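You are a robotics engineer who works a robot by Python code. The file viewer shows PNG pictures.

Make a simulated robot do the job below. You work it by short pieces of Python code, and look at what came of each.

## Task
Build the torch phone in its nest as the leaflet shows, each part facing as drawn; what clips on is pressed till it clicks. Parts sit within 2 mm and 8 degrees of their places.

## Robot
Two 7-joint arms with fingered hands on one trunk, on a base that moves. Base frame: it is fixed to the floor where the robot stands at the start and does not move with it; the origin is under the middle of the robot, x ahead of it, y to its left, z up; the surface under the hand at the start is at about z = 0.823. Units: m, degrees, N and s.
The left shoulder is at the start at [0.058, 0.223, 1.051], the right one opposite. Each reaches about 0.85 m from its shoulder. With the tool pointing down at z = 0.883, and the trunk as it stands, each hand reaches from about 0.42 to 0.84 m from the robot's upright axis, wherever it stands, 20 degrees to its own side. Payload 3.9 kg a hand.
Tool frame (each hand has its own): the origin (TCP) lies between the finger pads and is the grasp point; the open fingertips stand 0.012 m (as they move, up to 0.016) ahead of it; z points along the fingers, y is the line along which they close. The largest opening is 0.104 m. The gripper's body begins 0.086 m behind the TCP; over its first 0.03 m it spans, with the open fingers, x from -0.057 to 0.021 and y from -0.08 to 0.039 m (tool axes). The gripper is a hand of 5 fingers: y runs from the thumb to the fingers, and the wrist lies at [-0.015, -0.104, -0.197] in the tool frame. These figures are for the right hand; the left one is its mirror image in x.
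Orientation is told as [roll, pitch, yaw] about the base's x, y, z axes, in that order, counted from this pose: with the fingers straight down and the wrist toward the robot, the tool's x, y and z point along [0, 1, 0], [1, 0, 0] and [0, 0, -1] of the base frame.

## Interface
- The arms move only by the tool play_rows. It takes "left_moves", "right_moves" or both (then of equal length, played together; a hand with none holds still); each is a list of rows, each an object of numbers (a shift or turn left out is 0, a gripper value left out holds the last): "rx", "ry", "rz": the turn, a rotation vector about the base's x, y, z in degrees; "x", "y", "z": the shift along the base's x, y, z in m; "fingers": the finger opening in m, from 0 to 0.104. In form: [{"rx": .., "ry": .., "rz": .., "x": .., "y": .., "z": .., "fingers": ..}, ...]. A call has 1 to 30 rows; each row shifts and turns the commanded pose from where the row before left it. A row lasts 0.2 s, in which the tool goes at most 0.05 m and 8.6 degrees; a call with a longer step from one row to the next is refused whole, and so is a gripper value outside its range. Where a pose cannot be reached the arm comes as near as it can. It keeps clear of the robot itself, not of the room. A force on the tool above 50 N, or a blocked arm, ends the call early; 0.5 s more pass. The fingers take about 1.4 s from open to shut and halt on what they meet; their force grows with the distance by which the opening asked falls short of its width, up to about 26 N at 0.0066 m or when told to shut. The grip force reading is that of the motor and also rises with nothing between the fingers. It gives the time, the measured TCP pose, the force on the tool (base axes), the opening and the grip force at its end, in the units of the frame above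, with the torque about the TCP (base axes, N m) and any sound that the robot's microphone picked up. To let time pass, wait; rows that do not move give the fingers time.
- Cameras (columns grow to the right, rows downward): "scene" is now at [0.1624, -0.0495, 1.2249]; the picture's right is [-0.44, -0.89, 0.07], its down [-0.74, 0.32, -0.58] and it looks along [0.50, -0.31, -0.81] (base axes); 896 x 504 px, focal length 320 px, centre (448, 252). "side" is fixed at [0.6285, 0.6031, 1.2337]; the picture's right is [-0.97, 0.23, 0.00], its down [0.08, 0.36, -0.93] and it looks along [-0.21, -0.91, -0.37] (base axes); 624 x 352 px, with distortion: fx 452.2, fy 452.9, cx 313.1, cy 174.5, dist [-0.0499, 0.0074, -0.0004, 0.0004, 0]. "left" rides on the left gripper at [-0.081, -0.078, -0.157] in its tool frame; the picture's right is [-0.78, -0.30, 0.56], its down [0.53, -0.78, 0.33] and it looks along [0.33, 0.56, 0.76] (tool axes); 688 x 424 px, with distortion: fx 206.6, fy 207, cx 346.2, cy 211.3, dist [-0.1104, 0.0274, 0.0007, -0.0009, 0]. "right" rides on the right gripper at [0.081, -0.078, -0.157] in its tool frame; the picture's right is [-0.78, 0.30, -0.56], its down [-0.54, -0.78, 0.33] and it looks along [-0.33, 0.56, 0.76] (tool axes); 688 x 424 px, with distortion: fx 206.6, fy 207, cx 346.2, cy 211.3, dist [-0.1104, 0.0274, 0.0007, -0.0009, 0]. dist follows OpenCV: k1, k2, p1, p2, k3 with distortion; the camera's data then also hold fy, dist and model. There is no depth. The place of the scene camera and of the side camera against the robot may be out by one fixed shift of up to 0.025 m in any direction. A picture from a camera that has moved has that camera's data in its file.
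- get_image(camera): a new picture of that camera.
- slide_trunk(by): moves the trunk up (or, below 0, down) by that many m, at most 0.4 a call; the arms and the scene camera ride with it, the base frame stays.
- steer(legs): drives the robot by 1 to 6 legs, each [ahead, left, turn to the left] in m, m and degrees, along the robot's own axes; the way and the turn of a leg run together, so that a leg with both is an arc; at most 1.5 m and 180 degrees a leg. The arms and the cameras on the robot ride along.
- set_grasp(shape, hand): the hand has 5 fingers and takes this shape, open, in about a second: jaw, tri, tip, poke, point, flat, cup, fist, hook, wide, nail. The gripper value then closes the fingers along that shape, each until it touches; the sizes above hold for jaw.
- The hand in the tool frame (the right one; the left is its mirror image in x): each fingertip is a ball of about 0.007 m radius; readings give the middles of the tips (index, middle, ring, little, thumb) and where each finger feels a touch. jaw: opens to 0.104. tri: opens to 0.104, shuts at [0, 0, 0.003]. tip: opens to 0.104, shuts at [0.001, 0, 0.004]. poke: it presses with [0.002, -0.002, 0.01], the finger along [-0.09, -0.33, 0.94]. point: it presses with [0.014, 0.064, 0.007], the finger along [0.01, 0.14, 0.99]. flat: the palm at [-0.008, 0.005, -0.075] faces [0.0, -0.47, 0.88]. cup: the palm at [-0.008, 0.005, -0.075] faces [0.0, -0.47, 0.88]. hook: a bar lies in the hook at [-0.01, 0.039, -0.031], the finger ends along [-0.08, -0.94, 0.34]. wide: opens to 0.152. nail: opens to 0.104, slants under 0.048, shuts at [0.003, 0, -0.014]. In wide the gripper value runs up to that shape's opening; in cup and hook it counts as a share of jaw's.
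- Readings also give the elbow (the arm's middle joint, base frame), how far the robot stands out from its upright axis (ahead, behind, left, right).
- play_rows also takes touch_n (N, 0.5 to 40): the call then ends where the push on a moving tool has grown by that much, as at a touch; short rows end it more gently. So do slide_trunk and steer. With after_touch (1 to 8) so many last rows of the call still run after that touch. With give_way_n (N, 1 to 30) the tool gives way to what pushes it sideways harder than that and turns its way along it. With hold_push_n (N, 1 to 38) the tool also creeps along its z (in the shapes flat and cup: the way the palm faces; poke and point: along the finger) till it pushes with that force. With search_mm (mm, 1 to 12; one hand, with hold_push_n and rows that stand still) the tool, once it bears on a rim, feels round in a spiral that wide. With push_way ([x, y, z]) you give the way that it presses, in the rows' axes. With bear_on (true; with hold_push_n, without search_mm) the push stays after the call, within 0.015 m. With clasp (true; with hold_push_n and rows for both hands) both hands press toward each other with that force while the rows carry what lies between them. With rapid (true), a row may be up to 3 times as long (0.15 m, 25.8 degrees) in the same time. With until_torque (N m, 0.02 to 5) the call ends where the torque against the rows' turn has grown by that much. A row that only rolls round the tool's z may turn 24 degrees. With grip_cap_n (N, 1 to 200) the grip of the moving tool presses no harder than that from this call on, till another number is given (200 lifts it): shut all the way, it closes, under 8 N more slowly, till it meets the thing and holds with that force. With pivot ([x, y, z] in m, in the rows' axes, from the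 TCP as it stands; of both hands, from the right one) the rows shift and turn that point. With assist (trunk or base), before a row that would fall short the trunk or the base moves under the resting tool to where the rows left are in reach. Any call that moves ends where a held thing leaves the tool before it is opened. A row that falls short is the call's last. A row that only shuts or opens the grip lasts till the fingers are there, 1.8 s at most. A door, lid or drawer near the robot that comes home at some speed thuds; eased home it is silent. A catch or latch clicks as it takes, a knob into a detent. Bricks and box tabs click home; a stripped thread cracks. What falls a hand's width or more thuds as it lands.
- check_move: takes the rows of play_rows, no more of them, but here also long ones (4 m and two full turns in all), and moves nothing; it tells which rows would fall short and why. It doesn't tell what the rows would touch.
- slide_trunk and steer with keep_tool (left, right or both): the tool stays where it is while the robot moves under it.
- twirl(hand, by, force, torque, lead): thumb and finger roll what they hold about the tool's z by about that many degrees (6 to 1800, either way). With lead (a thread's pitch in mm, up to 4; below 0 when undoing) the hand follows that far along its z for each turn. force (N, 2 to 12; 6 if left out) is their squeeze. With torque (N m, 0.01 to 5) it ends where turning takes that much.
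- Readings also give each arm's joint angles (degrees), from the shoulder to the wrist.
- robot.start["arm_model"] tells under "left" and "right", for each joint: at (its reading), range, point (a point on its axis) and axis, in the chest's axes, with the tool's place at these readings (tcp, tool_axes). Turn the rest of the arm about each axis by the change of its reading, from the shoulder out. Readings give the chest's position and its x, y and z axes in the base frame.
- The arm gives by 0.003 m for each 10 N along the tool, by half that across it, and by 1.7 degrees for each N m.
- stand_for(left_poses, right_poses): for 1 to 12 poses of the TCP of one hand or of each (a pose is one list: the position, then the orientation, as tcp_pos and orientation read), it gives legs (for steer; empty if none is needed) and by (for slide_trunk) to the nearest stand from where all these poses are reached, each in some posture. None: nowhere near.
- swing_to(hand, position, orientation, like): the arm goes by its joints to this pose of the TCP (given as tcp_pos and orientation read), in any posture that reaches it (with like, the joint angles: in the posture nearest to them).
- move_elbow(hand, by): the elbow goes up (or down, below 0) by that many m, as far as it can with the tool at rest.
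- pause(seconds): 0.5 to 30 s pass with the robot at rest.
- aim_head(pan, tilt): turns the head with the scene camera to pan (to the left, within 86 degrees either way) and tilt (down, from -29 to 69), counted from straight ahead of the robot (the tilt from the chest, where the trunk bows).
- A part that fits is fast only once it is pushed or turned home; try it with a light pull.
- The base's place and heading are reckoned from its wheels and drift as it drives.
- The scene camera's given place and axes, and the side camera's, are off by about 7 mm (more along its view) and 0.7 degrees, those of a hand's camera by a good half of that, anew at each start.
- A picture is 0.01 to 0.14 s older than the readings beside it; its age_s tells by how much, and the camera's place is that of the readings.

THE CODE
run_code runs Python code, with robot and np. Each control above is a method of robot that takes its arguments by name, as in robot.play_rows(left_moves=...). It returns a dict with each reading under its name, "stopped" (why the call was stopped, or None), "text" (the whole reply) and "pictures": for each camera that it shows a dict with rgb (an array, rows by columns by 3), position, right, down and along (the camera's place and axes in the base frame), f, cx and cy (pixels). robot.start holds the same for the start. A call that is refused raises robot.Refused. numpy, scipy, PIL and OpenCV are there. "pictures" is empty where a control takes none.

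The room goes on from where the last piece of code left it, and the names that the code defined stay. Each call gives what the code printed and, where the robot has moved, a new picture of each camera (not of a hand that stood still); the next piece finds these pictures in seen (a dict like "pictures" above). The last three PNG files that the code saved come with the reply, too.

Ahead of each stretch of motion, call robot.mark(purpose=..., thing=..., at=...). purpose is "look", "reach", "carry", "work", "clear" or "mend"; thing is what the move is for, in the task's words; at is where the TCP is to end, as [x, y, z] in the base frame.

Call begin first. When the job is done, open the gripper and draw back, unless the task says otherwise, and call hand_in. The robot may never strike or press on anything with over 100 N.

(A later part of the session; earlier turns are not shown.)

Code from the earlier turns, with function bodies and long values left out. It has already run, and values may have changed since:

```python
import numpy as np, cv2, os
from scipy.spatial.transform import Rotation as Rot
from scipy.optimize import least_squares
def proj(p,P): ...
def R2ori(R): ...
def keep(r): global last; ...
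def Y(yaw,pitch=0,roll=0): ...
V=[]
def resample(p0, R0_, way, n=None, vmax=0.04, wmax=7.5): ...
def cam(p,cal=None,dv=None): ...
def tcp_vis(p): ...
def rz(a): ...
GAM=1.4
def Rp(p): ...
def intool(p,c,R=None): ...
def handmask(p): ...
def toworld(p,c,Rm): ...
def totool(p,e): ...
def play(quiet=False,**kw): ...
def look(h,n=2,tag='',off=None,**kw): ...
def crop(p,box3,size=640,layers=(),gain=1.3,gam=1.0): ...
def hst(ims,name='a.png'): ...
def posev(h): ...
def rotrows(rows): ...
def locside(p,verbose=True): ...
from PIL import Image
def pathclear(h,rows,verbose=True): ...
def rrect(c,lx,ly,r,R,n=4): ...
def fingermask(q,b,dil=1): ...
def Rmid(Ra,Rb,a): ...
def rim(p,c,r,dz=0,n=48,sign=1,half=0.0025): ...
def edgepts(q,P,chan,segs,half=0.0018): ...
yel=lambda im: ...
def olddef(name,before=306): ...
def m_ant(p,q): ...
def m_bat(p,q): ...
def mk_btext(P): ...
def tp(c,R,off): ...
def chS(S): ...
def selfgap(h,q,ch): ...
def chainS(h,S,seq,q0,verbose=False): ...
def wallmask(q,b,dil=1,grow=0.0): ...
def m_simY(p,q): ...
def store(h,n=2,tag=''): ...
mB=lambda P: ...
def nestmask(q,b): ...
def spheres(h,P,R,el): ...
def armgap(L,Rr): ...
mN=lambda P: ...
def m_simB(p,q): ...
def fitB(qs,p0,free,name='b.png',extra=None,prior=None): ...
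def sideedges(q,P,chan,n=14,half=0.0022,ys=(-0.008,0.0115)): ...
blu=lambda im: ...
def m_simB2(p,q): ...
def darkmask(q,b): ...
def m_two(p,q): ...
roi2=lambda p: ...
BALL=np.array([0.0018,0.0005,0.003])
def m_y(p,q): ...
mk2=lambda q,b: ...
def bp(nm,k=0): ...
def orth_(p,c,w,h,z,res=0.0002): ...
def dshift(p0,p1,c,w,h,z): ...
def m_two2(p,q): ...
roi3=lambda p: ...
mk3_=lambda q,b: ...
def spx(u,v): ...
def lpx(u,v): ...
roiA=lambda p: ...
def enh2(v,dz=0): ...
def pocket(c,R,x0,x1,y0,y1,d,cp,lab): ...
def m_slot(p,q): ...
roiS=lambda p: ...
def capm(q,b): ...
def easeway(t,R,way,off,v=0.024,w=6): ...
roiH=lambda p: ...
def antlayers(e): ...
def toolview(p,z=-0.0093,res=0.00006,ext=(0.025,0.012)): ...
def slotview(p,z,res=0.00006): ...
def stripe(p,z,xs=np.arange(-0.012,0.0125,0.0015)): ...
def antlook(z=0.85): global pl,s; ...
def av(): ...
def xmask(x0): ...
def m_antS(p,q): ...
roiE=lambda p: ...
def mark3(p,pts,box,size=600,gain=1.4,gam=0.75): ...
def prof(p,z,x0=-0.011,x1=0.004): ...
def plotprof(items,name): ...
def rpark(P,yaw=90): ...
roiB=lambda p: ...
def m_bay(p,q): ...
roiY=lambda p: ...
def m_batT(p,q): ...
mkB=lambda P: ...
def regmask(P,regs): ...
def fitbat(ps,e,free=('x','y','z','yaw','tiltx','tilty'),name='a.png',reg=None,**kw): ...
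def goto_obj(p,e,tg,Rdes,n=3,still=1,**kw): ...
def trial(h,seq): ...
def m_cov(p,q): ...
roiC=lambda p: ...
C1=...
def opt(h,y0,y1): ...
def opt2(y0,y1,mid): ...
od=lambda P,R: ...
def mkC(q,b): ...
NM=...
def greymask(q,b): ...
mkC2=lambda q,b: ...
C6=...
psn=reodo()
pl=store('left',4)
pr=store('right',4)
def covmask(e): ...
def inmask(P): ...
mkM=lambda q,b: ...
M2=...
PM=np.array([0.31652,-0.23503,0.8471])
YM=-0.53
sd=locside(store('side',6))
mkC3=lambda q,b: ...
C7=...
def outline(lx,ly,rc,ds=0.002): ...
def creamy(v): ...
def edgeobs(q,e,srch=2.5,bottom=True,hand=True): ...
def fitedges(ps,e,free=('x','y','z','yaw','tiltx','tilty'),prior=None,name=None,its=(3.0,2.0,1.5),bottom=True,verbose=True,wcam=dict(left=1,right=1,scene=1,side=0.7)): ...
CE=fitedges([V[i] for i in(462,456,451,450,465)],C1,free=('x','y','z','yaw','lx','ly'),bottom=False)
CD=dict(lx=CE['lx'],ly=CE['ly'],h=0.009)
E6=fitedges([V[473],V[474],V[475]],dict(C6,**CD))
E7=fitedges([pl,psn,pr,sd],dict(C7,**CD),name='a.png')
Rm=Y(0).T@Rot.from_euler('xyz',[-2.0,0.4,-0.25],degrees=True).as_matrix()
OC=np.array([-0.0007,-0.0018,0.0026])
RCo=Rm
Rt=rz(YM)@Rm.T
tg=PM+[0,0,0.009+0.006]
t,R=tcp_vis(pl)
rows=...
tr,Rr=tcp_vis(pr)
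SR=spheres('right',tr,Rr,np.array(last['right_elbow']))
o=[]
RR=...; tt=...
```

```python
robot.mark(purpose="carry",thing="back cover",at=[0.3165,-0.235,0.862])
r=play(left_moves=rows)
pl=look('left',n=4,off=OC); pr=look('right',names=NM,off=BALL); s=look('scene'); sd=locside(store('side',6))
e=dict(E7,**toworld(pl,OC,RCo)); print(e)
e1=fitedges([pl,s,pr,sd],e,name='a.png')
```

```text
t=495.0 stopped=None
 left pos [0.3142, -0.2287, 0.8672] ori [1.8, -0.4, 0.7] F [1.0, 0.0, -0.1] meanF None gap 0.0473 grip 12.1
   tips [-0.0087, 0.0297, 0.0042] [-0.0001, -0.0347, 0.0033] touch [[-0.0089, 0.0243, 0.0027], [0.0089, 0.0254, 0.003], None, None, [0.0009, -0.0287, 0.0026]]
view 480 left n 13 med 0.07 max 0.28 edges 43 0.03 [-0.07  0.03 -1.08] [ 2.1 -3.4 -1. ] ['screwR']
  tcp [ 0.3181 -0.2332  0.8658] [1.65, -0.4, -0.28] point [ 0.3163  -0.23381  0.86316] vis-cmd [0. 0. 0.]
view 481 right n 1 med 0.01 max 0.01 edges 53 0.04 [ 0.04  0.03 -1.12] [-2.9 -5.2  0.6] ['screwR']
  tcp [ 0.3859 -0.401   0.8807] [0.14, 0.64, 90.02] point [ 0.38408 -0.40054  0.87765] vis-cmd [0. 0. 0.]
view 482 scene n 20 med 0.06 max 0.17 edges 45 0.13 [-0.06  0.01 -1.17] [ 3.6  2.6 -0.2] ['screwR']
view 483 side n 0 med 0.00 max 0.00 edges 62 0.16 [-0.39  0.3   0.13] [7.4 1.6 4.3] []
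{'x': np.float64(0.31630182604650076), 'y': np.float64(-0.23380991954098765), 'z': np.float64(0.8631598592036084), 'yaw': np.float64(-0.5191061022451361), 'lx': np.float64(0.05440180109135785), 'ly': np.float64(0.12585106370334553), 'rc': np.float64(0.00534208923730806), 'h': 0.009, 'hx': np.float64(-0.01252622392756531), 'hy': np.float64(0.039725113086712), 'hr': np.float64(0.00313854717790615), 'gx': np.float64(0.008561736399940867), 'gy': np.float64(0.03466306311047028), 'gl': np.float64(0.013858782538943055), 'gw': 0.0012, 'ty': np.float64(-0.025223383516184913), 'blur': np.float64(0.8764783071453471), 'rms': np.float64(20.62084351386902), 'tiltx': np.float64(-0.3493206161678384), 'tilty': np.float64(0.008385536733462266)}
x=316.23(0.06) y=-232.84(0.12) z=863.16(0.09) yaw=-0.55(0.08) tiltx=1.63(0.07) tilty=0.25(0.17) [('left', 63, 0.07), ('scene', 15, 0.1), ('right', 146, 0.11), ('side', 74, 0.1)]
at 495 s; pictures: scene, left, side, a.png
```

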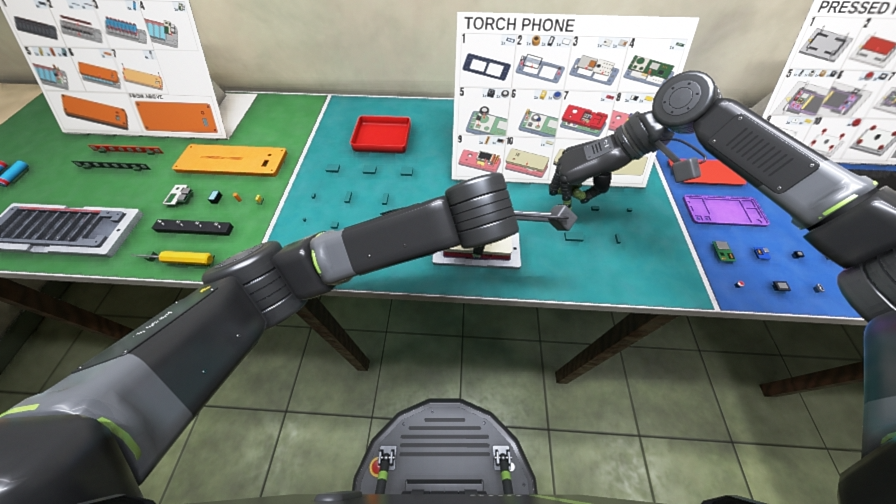

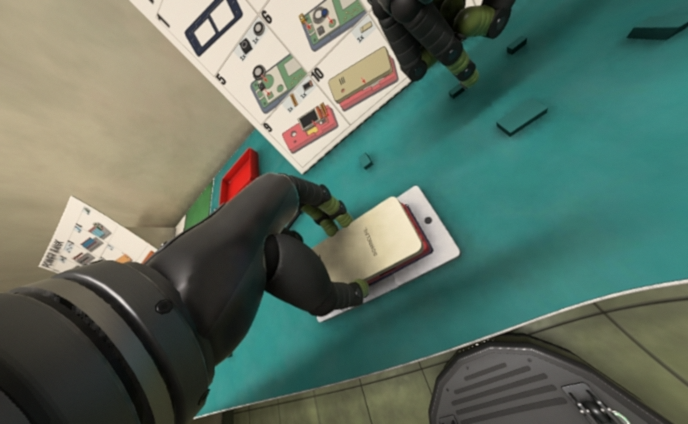

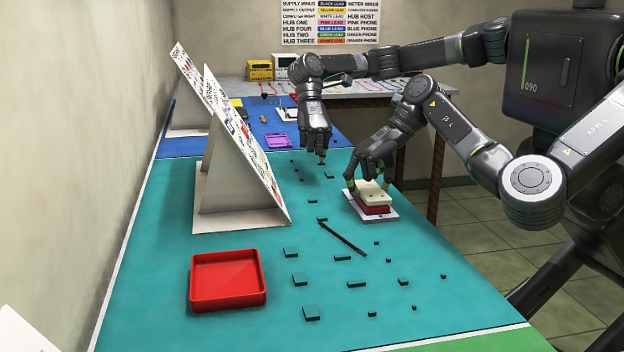

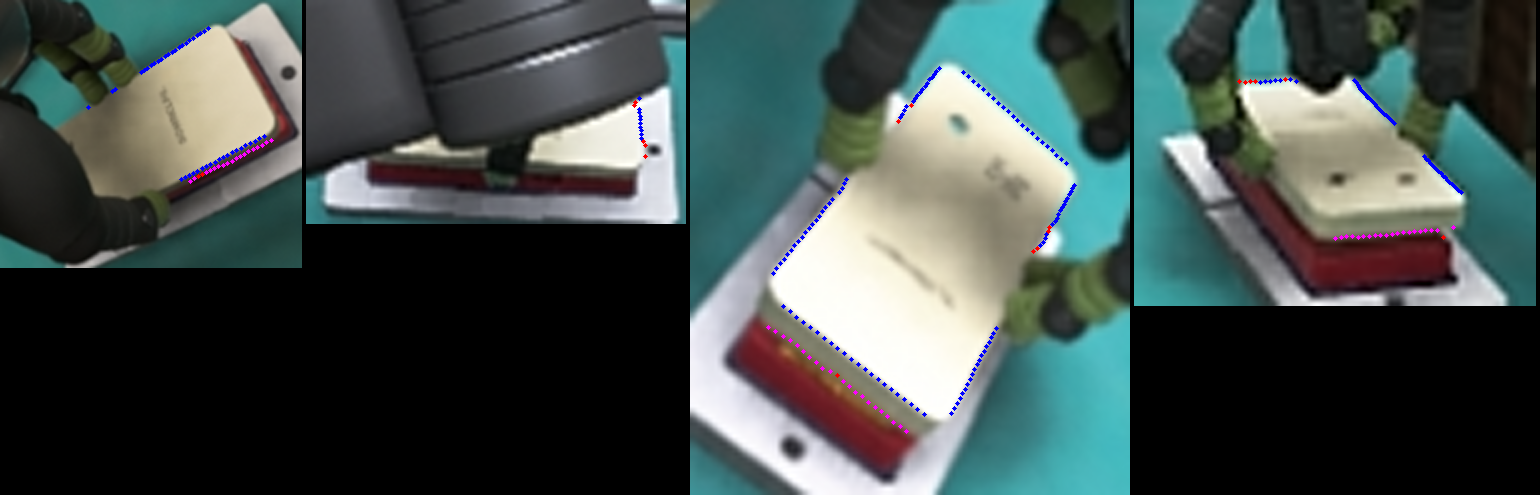

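```python
for sub in ([pl,pr],[pr,sd],[pl,sd],[pr,s,sd],[pl,s,sd]):
    fitedges(sub,e1)
fitedges([pl,s,pr,sd],e1,free=('x','y','z','yaw','tiltx','tilty','lx','ly'))
```

```text
x=316.22(0.07) y=-232.63(0.20) z=863.03(0.15) yaw=-0.45(0.08) tiltx=1.70(0.07) tilty=0.20(0.20) [('left', 61, 0.07), ('right', 144, 0.1)]
x=316.21(0.07) y=-232.92(0.20) z=863.24(0.15) yaw=-0.62(0.09) tiltx=1.62(0.07) tilty=-0.28(0.29) [('right', 143, 0.1), ('side', 74, 0.08)]
x=316.36(0.08) y=-235.10(0.59) z=862.78(0.14) yaw=-0.83(0.14) tiltx=0.99(0.16) tilty=0.47(0.18) [('left', 70, 0.07), ('side', 75, 0.03)]
x=316.20(0.07) y=-232.92(0.15) z=863.24(0.11) yaw=-0.61(0.09) tiltx=1.62(0.07) tilty=-0.27(0.29) [('right', 144, 0.09), ('scene', 15, 0.12), ('side', 74, 0.08)]
x=316.36(0.08) y=-234.11(0.45) z=862.88(0.13) yaw=-0.83(0.13) tiltx=1.03(0.18) tilty=0.45(0.18) [('left', 70, 0.07), ('scene', 13, 0.41), ('side', 74, 0.05)]
x=316.08(0.05) y=-232.91(0.19) z=863.32(0.12) yaw=-0.66(0.06) tiltx=1.39(0.12) tilty=-0.40(0.22) lx=53.96(0.11) ly=126.57(0.39) [('left', 43, 0.07), ('scene', 15, 0.23), ('right', 145, 0.07), ('side', 75, 0.1)]
at 495 s; pictures: none, as the robot has not moved
```

```python
print(M2)
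print([ (p['cam'],np.round(cam(p)['position'],3)) for p in (pl,pr,s,sd)])
def covl(e,col=(0,0,255)):
    c=np.array([e['x'],e['y'],e['z']]); R=Rp(e)
    return [(rrect(c,e['lx'],e['ly'],e['rc'],R),col),(rrect(c-R[:,2]*e['h'],e['lx'],e['ly'],e['rc'],R),(255,0,255))]
B3=np.vstack([roiC(dict(e1,lx=0.066,ly=0.14)),roiC(dict(e1,lx=0.066,ly=0.14,z=0.843))])
im=crop(s,B3,1700,gain=1.0); Image.fromarray(np.array(im)).save('a.png')
im=crop(pl,B3,1100,gain=1.3); Image.fromarray(np.array(im)).save('b.png')
```

```text
{'x': np.float64(0.31641148737744895), 'y': np.float64(-0.2350119666002146), 'z': np.float64(0.8466847283250739), 'yaw': np.float64(-0.48541533879901716), 'lx': np.float64(0.0504524664724937), 'ly': np.float64(0.12261367224280922), 'rc': np.float64(0.004974413066781654), 'h': 0.0105, 'hx1': np.float64(0.009082197871023415), 'hy1': np.float64(0.034652969808831785), 'hr1': np.float64(0.007255310415561288), 'hx2': np.float64(-0.012022258121881067), 'hy2': np.float64(0.03943819141837493), 'hr2': np.float64(0.0031695045170217245), 'blur': 1.0, 'tiltx': 0, 'tilty': 0, 'rms': np.float64(17.150955481048182)}
[('left', array([ 0.241, -0.32 ,  1.016])), ('right', array([ 0.298, -0.48 ,  1.042])), ('scene', array([-0.019, -0.2  ,  1.338])), ('side', array([0.636, 0.605, 1.238]))]
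at 495 s; pictures: a.png, b.png
```

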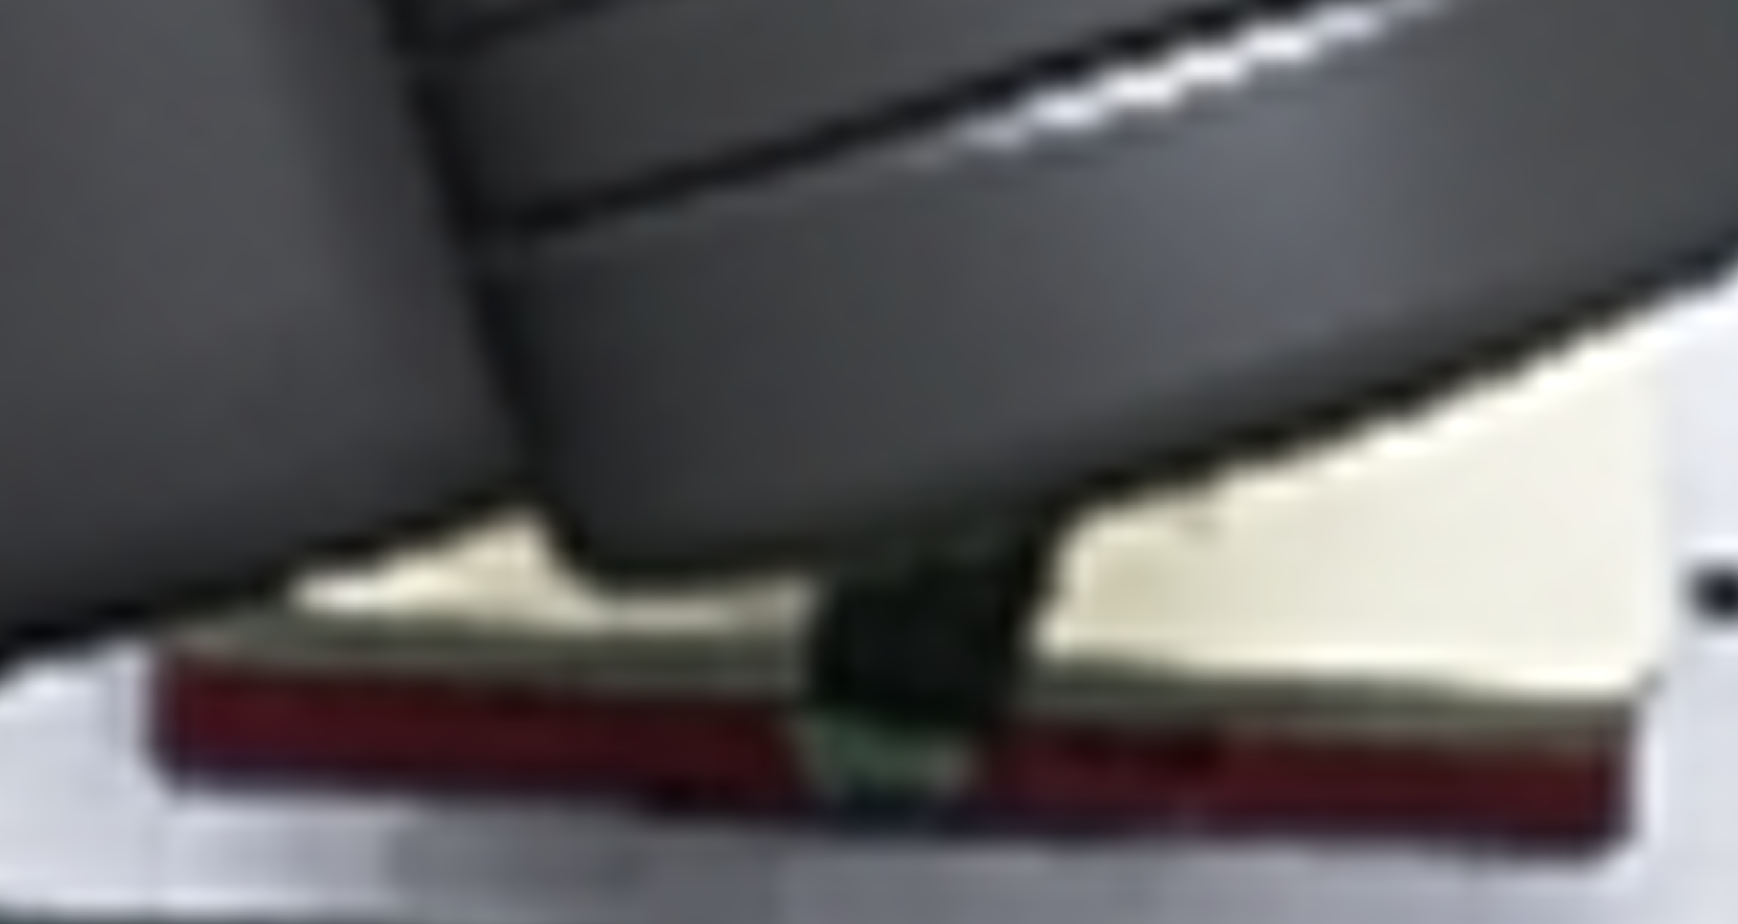

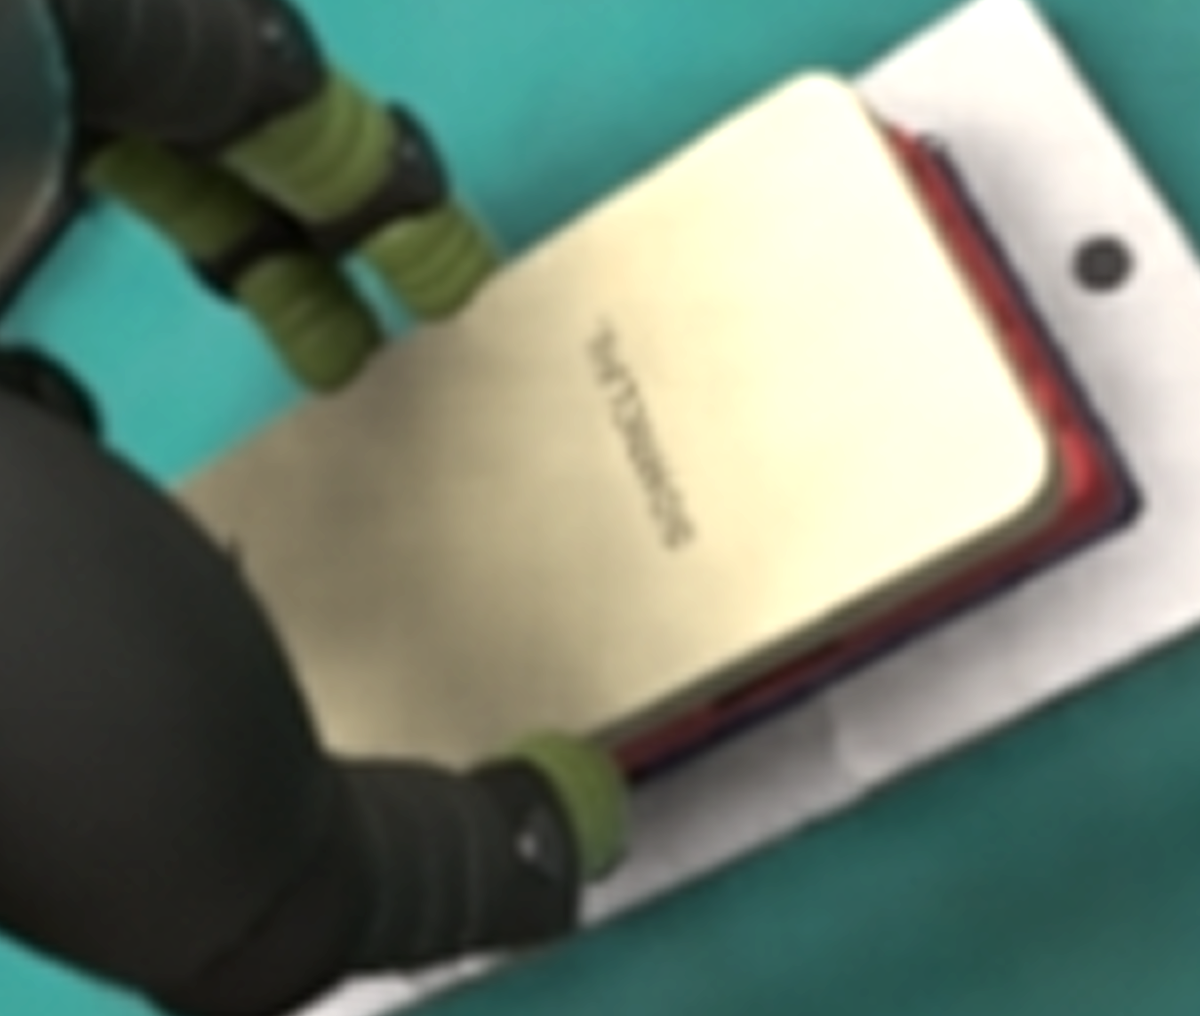

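```python
def ovC(p,e,size=900,gain=1.0,mid=True,box=None):
    q=cam(p); uv=proj(q,B3 if box is None else box); b=np.r_[uv.min(0),uv.max(0)].astype(int); b[:2]=np.maximum(b[:2],0); z=int(size/max(b[2]-b[0],b[3]-b[1]))+1
    a=np.clip(cv2.resize(q['rgbf'][b[1]:b[3],b[0]:b[2]].astype(np.float32),None,fx=z,fy=z,interpolation=cv2.INTER_CUBIC)*gain,0,255).astype(np.uint8).copy()
    L=covl(e)
    if mid: L+= [(rrect(PM,0.0507,0.1227,0.005,Rp(dict(yaw=YM,tiltx=0,tilty=0))),(0,255,255))]
    for P,col in L:
        u=(proj(q,P)-b[:2]+0.5)*z-0.5; cv2.polylines(a,[np.round(u*16).astype(np.int32)],True,col,1,cv2.LINE_AA,4)
    return a
hst([ovC(pl,e1),ovC(pr,e1)],'a.png'); hst([ovC(s,e1),ovC(sd,e1,800)],'b.png')
```

```text
at 495 s; pictures: a.png, b.png
```

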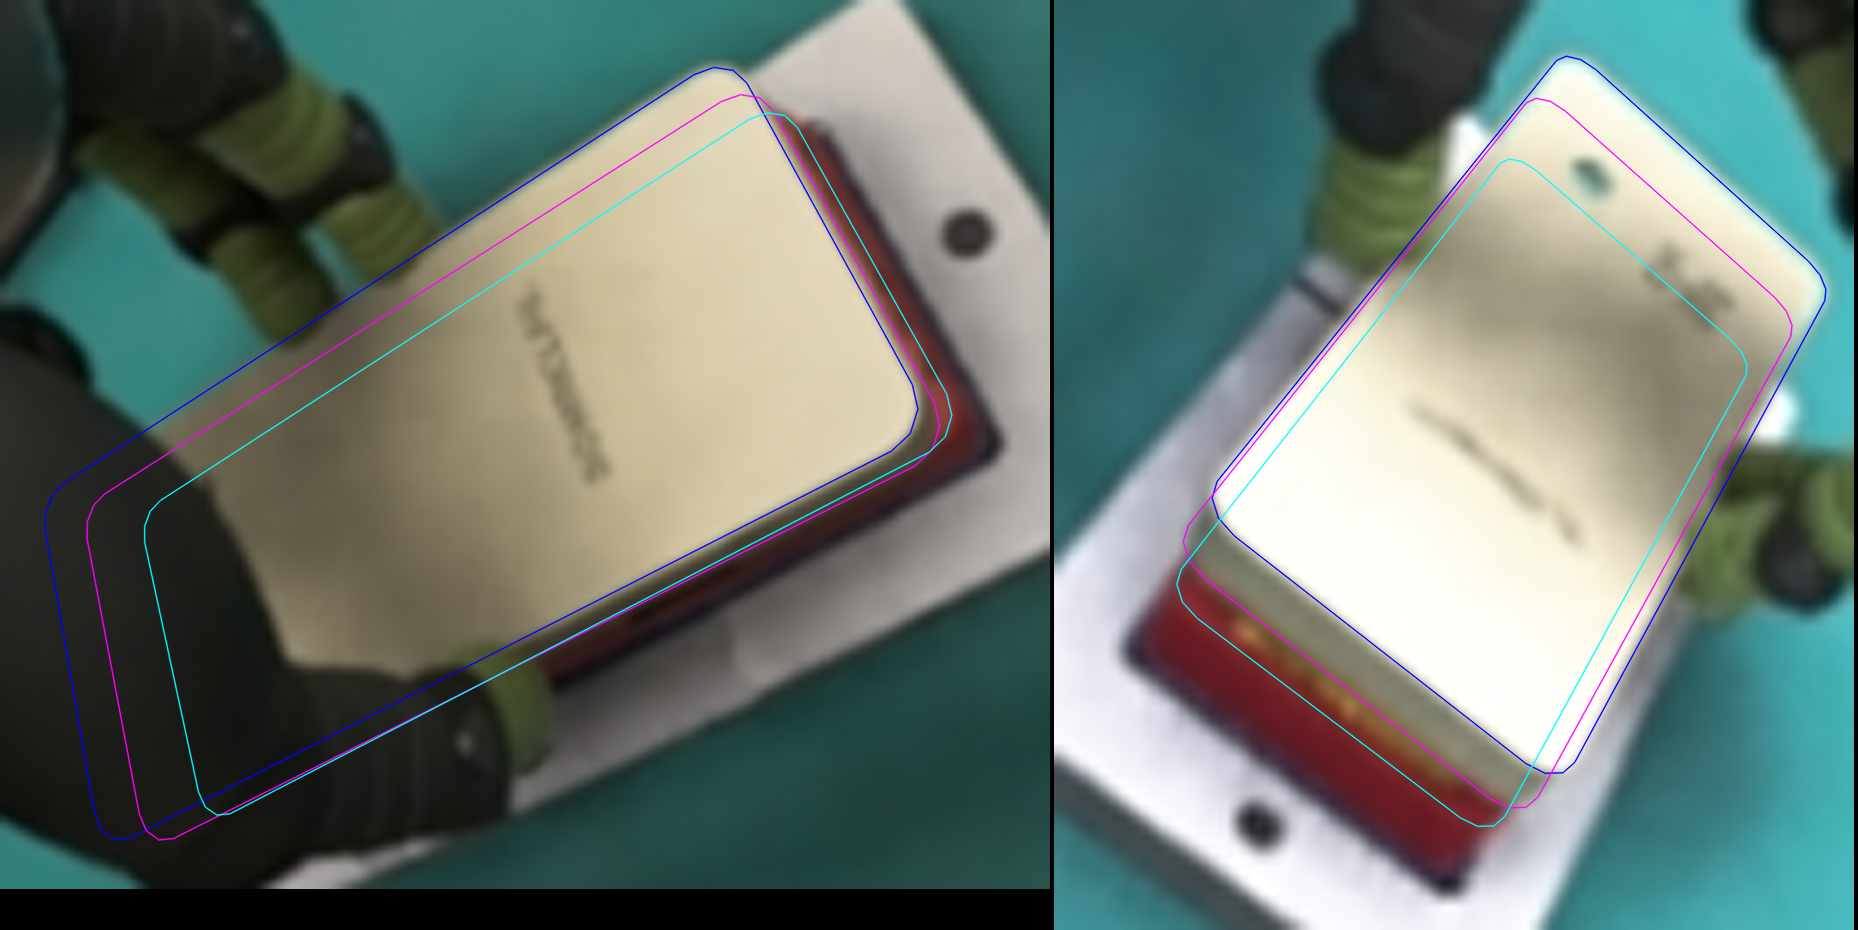

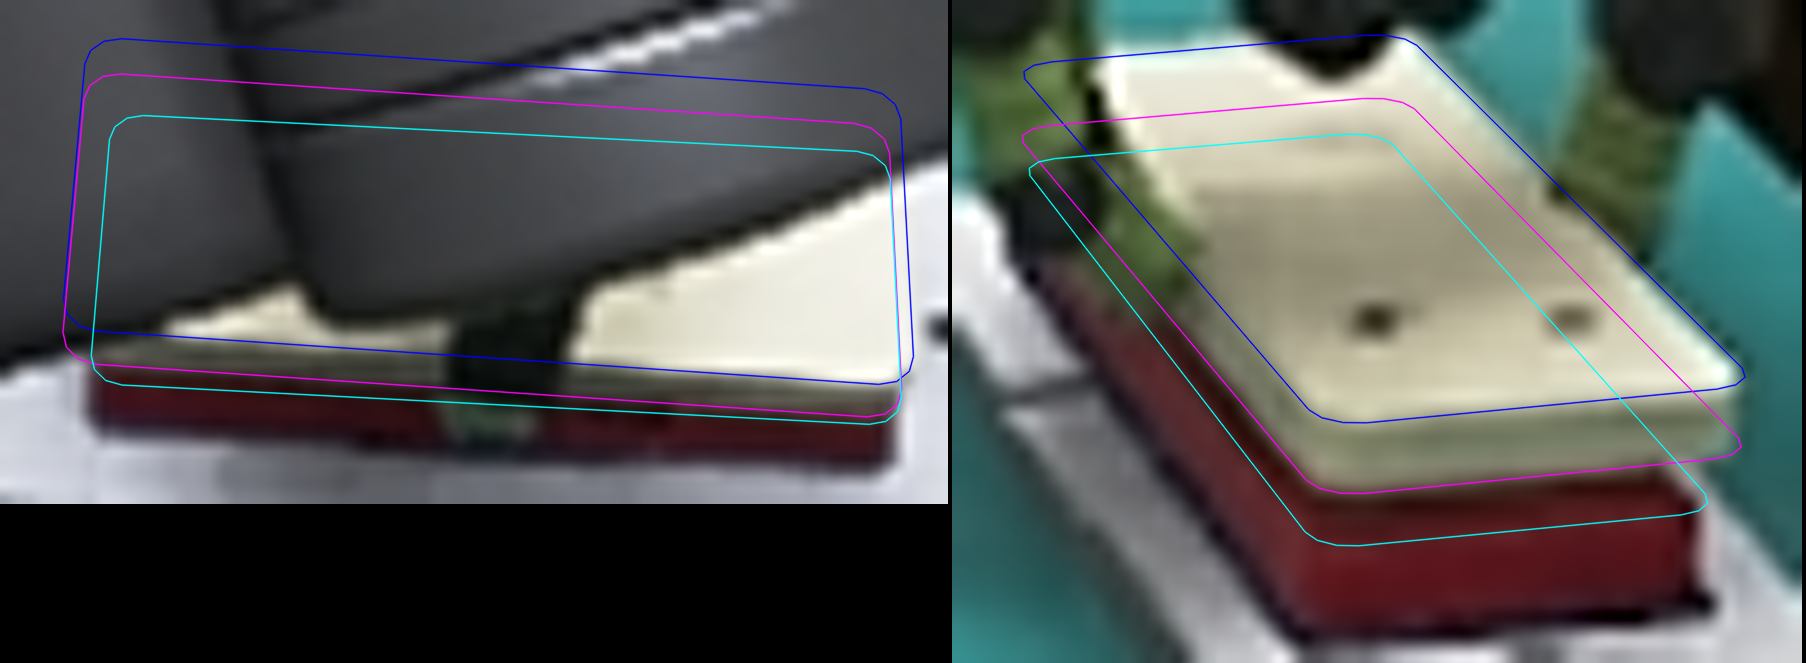

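```python
e2=dict(e1,x=0.31622,y=-0.2331,z=0.8631,yaw=-0.62,tiltx=1.45,tilty=0.1)
RDC=Rp(dict(yaw=YM,tiltx=0,tilty=0))
rows,OC,RCo=goto_obj(pl,e2,[PM[0],PM[1],0.8583],RDC,n=3)
print(OC,RCo)
robot.mark(purpose="carry",thing="back cover",at=[0.318,-0.235,0.861])
r=play(left_moves=rows,touch_n=2.5)
pl=look('left',n=4,off=OC); pr=look('right',names=NM,off=BALL); s=look('scene'); sd=locside(store('side',6))
e=dict(E7,**toworld(pl,OC,RCo)); print({k:round(float(e[k])*(1e3 if k in 'xyz' else 1),2) for k in ('x','y','z','yaw','tiltx','tilty')})
e1=fitedges([pl,s,pr,sd],e,name='c.png')
for sub in ([pl,pr],[pr,sd],[pl,s,sd]): fitedges(sub,e1)
hst([ovC(pl,e1),ovC(pr,e1)],'a.png'); hst([ovC(s,e1),ovC(sd,e1,800)],'b.png')
```

```text
move [ 0.3  -1.86 -4.8 ] [-1.45 -0.09  0.09]
[ 7.51086688e-06 -1.88571778e-03  2.67965686e-03] [[-0.00616938  0.99997498  0.00346217]
 [ 0.9999446   0.00613959  0.00855026]
 [ 0.00852879  0.00351472 -0.99995745]]
t=496.0 stopped=None
 left pos [0.3131, -0.2288, 0.8617] ori [0.7, -0.3, 0.7] F [-0.4, -1.0, -1.1] meanF None gap 0.0473 grip 12.2
   tips [-0.0087, 0.0297, 0.0042] [-0.0001, -0.0347, 0.0033] touch [[-0.0084, 0.0249, 0.0034], [0.0093, 0.0248, 0.0026], None, None, [0.0002, -0.0285, 0.0018]]
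view 484 left n 13 med 0.07 max 0.23 edges 41 0.07 [ 0.07 -0.05 -1.16] [ 1.9 -3.1 -0.9] ['screwR']
  tcp [ 0.3179 -0.2345  0.8613] [0.76, -0.3, -0.31] point [ 0.31604 -0.23448  0.85856] vis-cmd [-0.5  0.5  0.3]
view 485 right n 1 med 0.05 max 0.05 edges 58 0.05 [ 0.06  0.04 -1.08] [-2.8 -5.3  0.6] ['screwR']
  tcp [ 0.3859 -0.4012  0.8806] [0.16, 0.63, 90.06] point [ 0.38413 -0.40075  0.8776 ] vis-cmd [ 0.1 -0.2 -0.1]
view 486 scene n 21 med 0.05 max 0.25 edges 43 0.12 [-0.07  0.01 -1.17] [ 3.6  2.7 -0.3] ['screwR']
view 487 side n 0 med 0.00 max 0.00 edges 60 0.13 [-0.39  0.3   0.14] [7.3 1.7 4.2] []
{'x': 316.04, 'y': -234.48, 'z': 858.56, 'yaw': -0.66, 'tiltx': 0.56, 'tilty': 0.19}
x=316.02(0.06) y=-234.00(0.11) z=858.39(0.08) yaw=-0.43(0.08) tiltx=0.87(0.07) tilty=0.10(0.19) [('left', 47, 0.05), ('scene', 17, 0.39), ('right', 144, 0.08), ('side', 95, 0.15)]
x=315.96(0.07) y=-234.05(0.19) z=858.46(0.14) yaw=-0.34(0.08) tiltx=0.91(0.07) tilty=0.19(0.21) [('left', 49, 0.06), ('right', 141, 0.08)]
x=315.98(0.07) y=-233.87(0.17) z=858.29(0.13) yaw=-0.46(0.09) tiltx=0.93(0.08) tilty=-0.18(0.28) [('right', 144, 0.07), ('side', 93, 0.16)]
x=316.26(0.09) y=-235.78(0.30) z=858.17(0.13) yaw=-0.89(0.14) tiltx=0.20(0.14) tilty=0.44(0.18) [('left', 57, 0.05), ('scene', 17, 0.84), ('side', 93, 0.07)]
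at 496 s; pictures: scene, left, side, c.png, a.png, b.png
```

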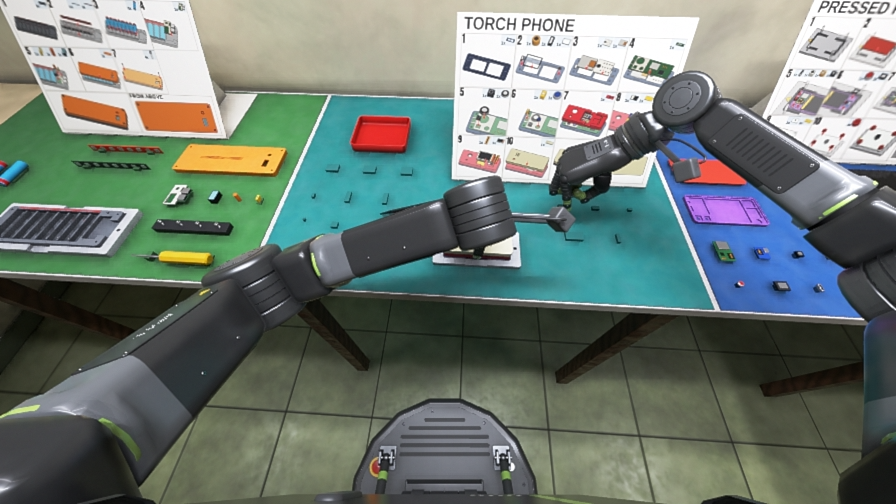

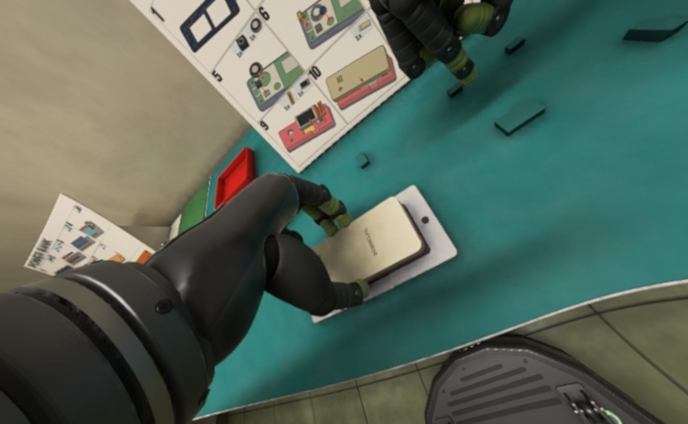

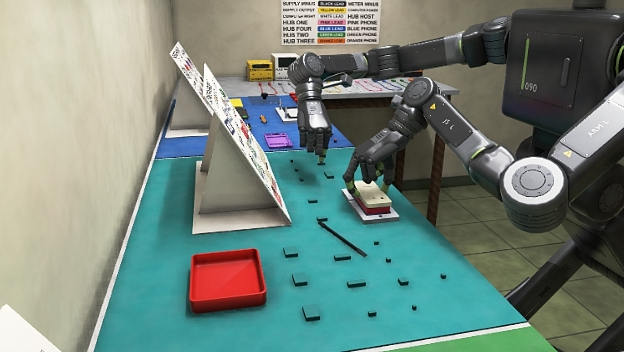

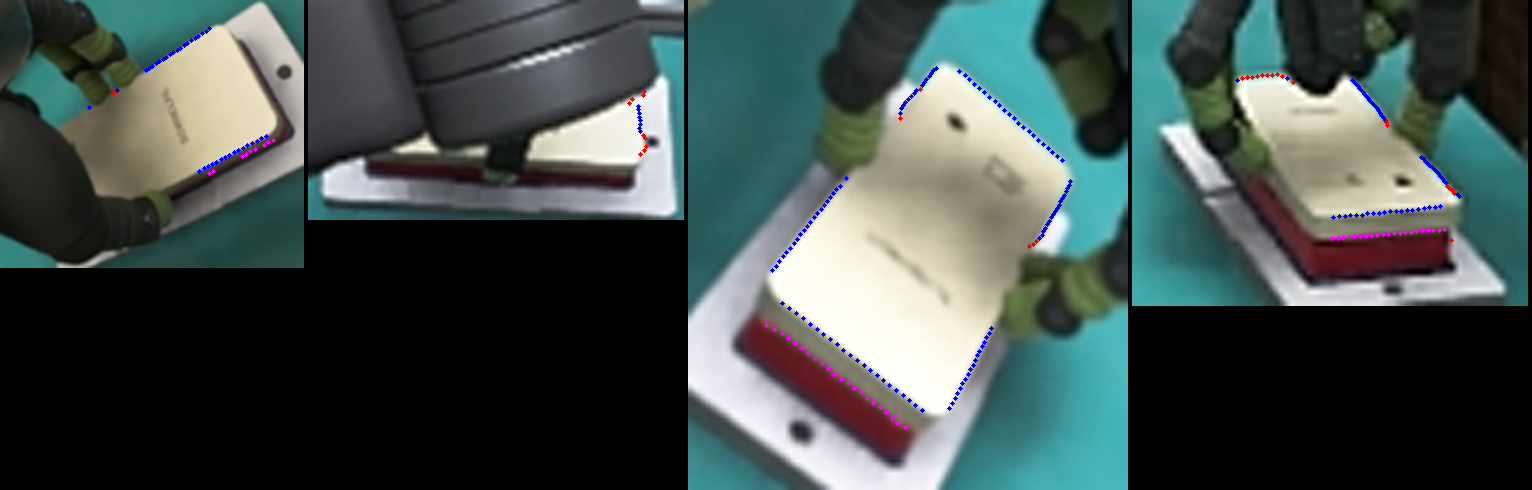

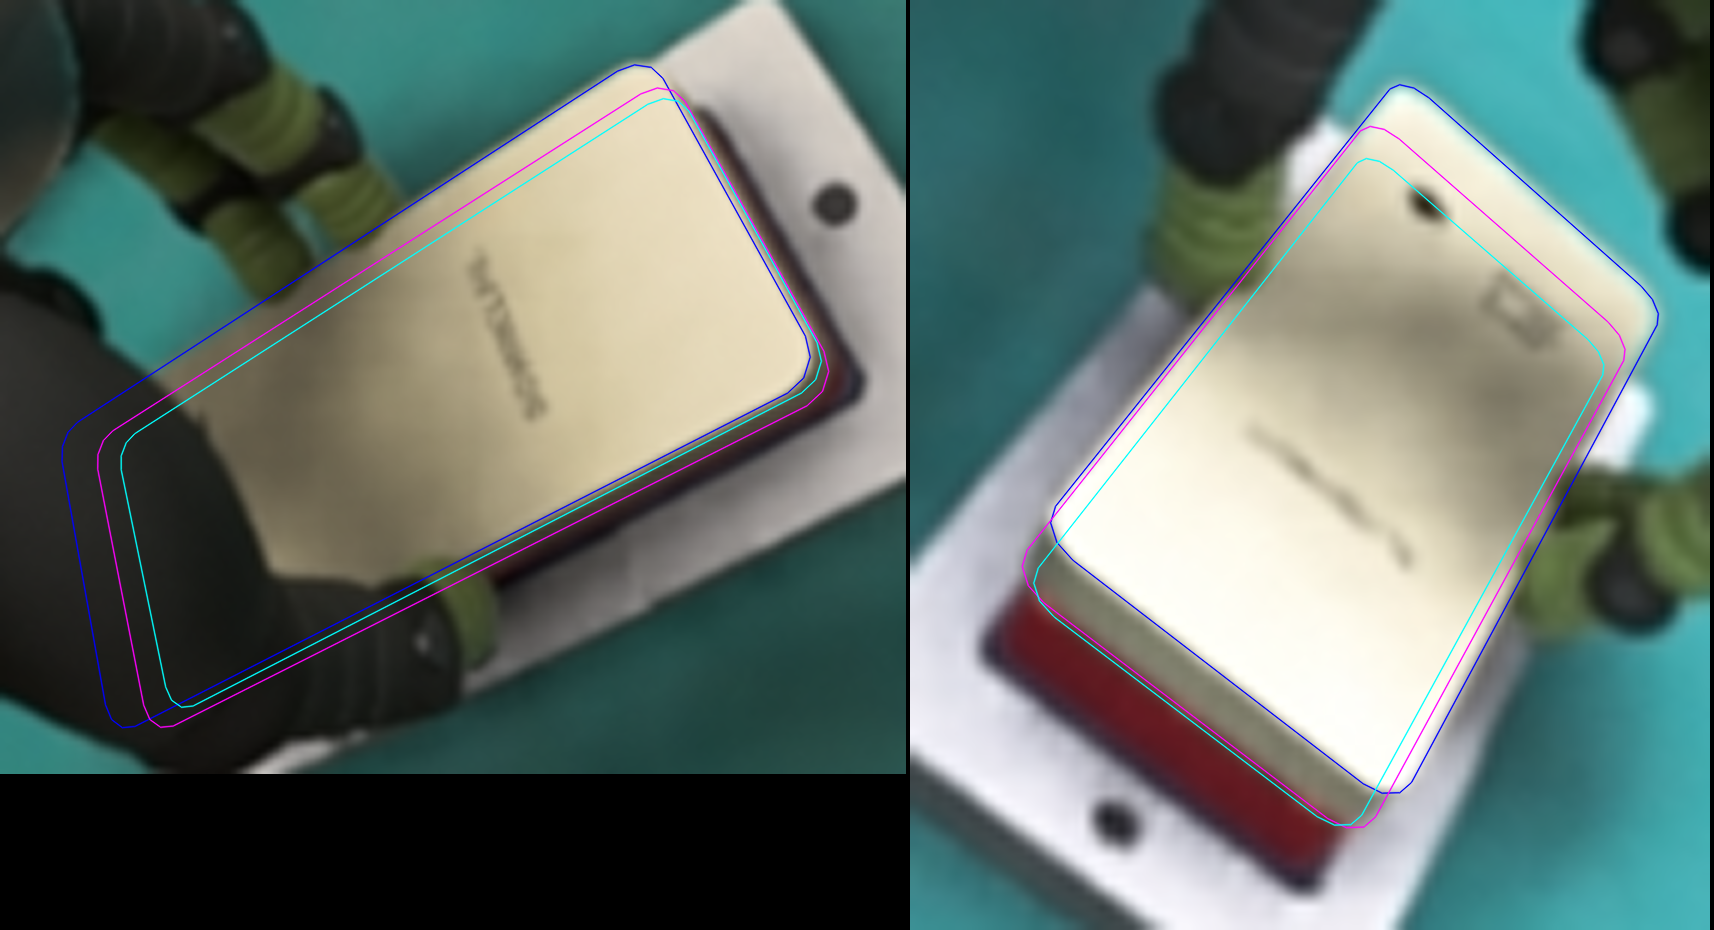

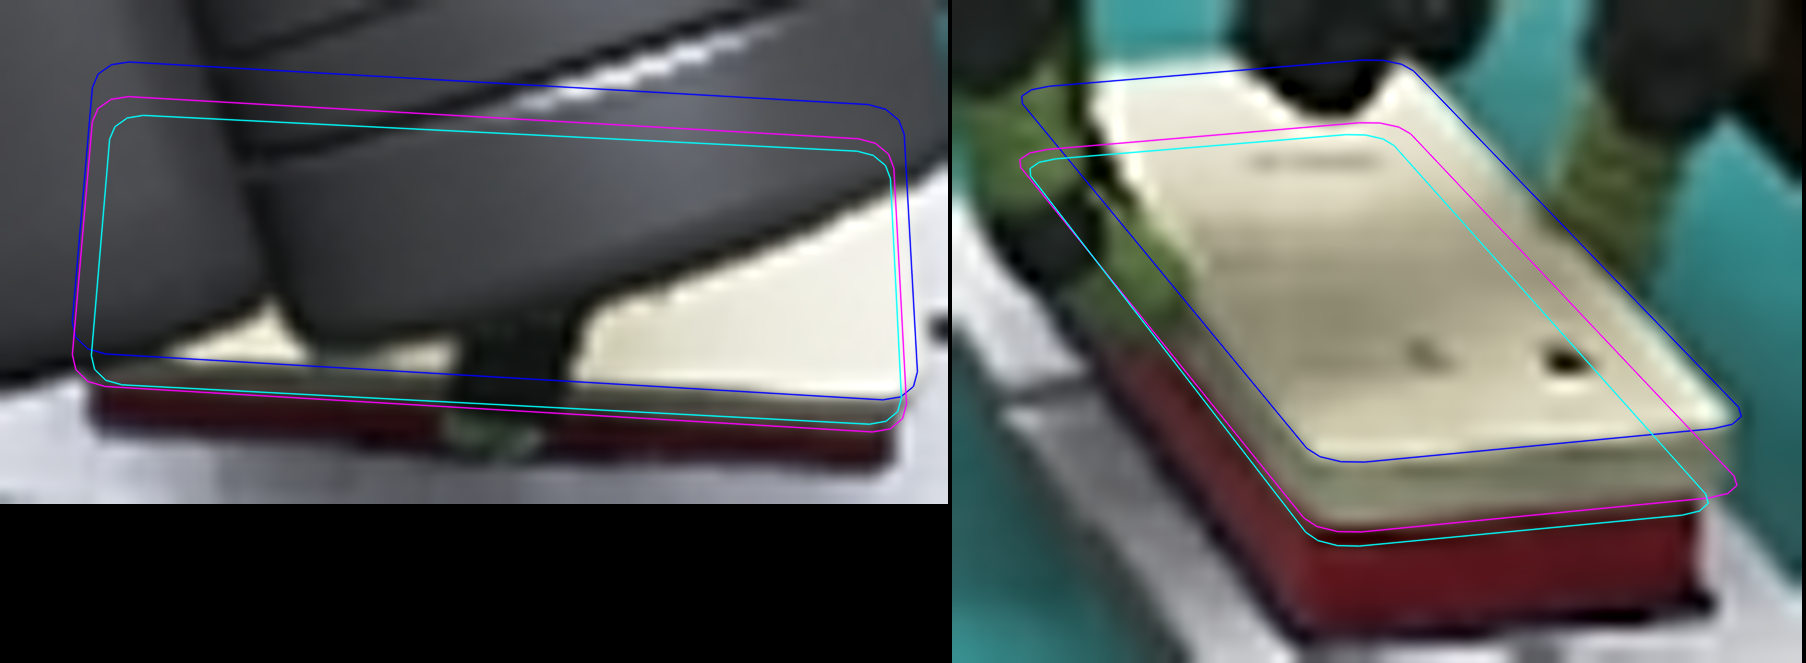

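```python
e2=dict(e1,x=0.31605,y=-0.2343,z=0.8584,yaw=-0.52,tiltx=0.72,tilty=0.15)
rows,OC,RCo=goto_obj(pl,e2,[PM[0],PM[1],0.8574],RDC,n=1,still=1)
rows+= [dict(z=-0.001)]*9+[dict()]
robot.mark(purpose="carry",thing="back cover",at=[0.318,-0.235,0.851])
r=play(left_moves=rows,touch_n=3)
print(r['text'][-400:])
def lookC():
    global pl,pr,s,sd,e1
    pl=look('left',n=4,off=OC); pr=look('right',names=NM,off=BALL); s=look('scene'); sd=locside(store('side',6))
    e=dict(E7,**toworld(pl,OC,RCo)); print({k:round(float(e[k])*(1e3 if k in 'xyz' else 1),2) for k in ('x','y','z','yaw','tiltx','tilty')})
    e1=fitedges([pl,s,pr,sd],e)
    for sub in ([pl,pr],[pr,sd],[pl,s,sd]): fitedges(sub,e1)
    hst([ovC(pl,e1),ovC(pr,e1)],'a.png'); hst([ovC(s,e1),ovC(sd,e1,800)],'b.png')
lookC()
```

```text
move [ 0.46 -0.69 -0.99] [-0.72 -0.14 -0.01]
t=498.6 stopped=None
 left pos [0.3149, -0.2298, 0.8513] ori [-0.3, -0.7, 0.7] F [0.4, -0.4, 2.1] meanF None gap 0.0473 grip 11.7
   tips [-0.0087, 0.0297, 0.0042] [-0.0001, -0.0347, 0.0033] touch [[-0.009, 0.0247, 0.0042], [0.0097, 0.0249, 0.0027], None, None, [-0.0002, -0.0285, 0.0025]]
3]
right_elbow: [0.1339, -0.641, 1.0715]
left joints allow a turn about the tool's z of: [230.0, -100.0]
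trunk travel left (down, up): [-0.272, 0.119]
robot x, y, heading: [-0.1305, -0.1945, 4.1]
stands out: [0.563, 0.382, 0.305, 0.539]
chest position: [-0.1414, -0.1986, 1.1575]
chest axes: [[0.9961, 0.0711, -0.0532], [-0.0711, 0.9975, 0.0015], [0.0532, 0.0022, 0.9986]]
head pan, tilt: [0.0, 55.0]
view 488 left n 13 med 0.06 max 0.24 edges 44 0.07 [-0.05 -0.04 -1.04] [ 2.7 -2.7 -0. ] ['screwR']
  tcp [ 0.3187 -0.2354  0.8518] [-0.32, -0.73, -0.33] point [ 0.31687 -0.23525  0.84894] vis-cmd [-0.2  0.3  0.8]
view 489 right n 1 med 0.03 max 0.03 edges 57 0.07 [-0.14  0.02 -1.17] [-3.  -4.8 -0.4] ['screwR']
  tcp [ 0.3854 -0.401   0.8807] [0.14, 0.77, 89.88] point [ 0.38364 -0.4005   0.8777 ] vis-cmd [-0.4  0.   0. ]
view 490 scene n 23 med 0.05 max 0.24 edges 49 0.14 [-0.07 -0.01 -1.15] [ 3.6  2.5 -0.6] ['screwR', 'spudL']
view 491 side n 0 med 0.00 max 0.00 edges 74 0.16 [-0.39  0.28  0.15] [6.6 0.4 3.6] []
{'x': 316.87, 'y': -235.25, 'z': 848.94, 'yaw': -0.55, 'tiltx': -0.37, 'tilty': -0.29}
x=317.24(0.08) y=-235.31(0.12) z=849.20(0.10) yaw=-0.94(0.11) tiltx=0.21(0.08) tilty=-0.69(0.25) [('left', 32, 0.32), ('scene', 11, 0.18), ('right', 138, 0.13), ('side', 90, 0.07)]
x=316.82(0.10) y=-235.50(0.29) z=849.34(0.23) yaw=-0.46(0.11) tiltx=0.21(0.08) tilty=-0.14(0.26) [('left', 40, 0.13), ('right', 136, 0.13)]
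x=317.15(0.09) y=-235.09(0.15) z=848.99(0.12) yaw=-1.06(0.11) tiltx=0.34(0.08) tilty=-0.78(0.27) [('right', 137, 0.1), ('side', 91, 0.06)]
x=317.07(0.18) y=-235.00(0.22) z=849.58(0.17) yaw=-0.54(0.26) tiltx=-0.12(0.15) tilty=-2.39(0.43) [('left', 30, 0.2), ('scene', 12, 0.17), ('side', 88, 0.05)]
at 499 s; pictures: scene, left, side, a.png, b.png
```

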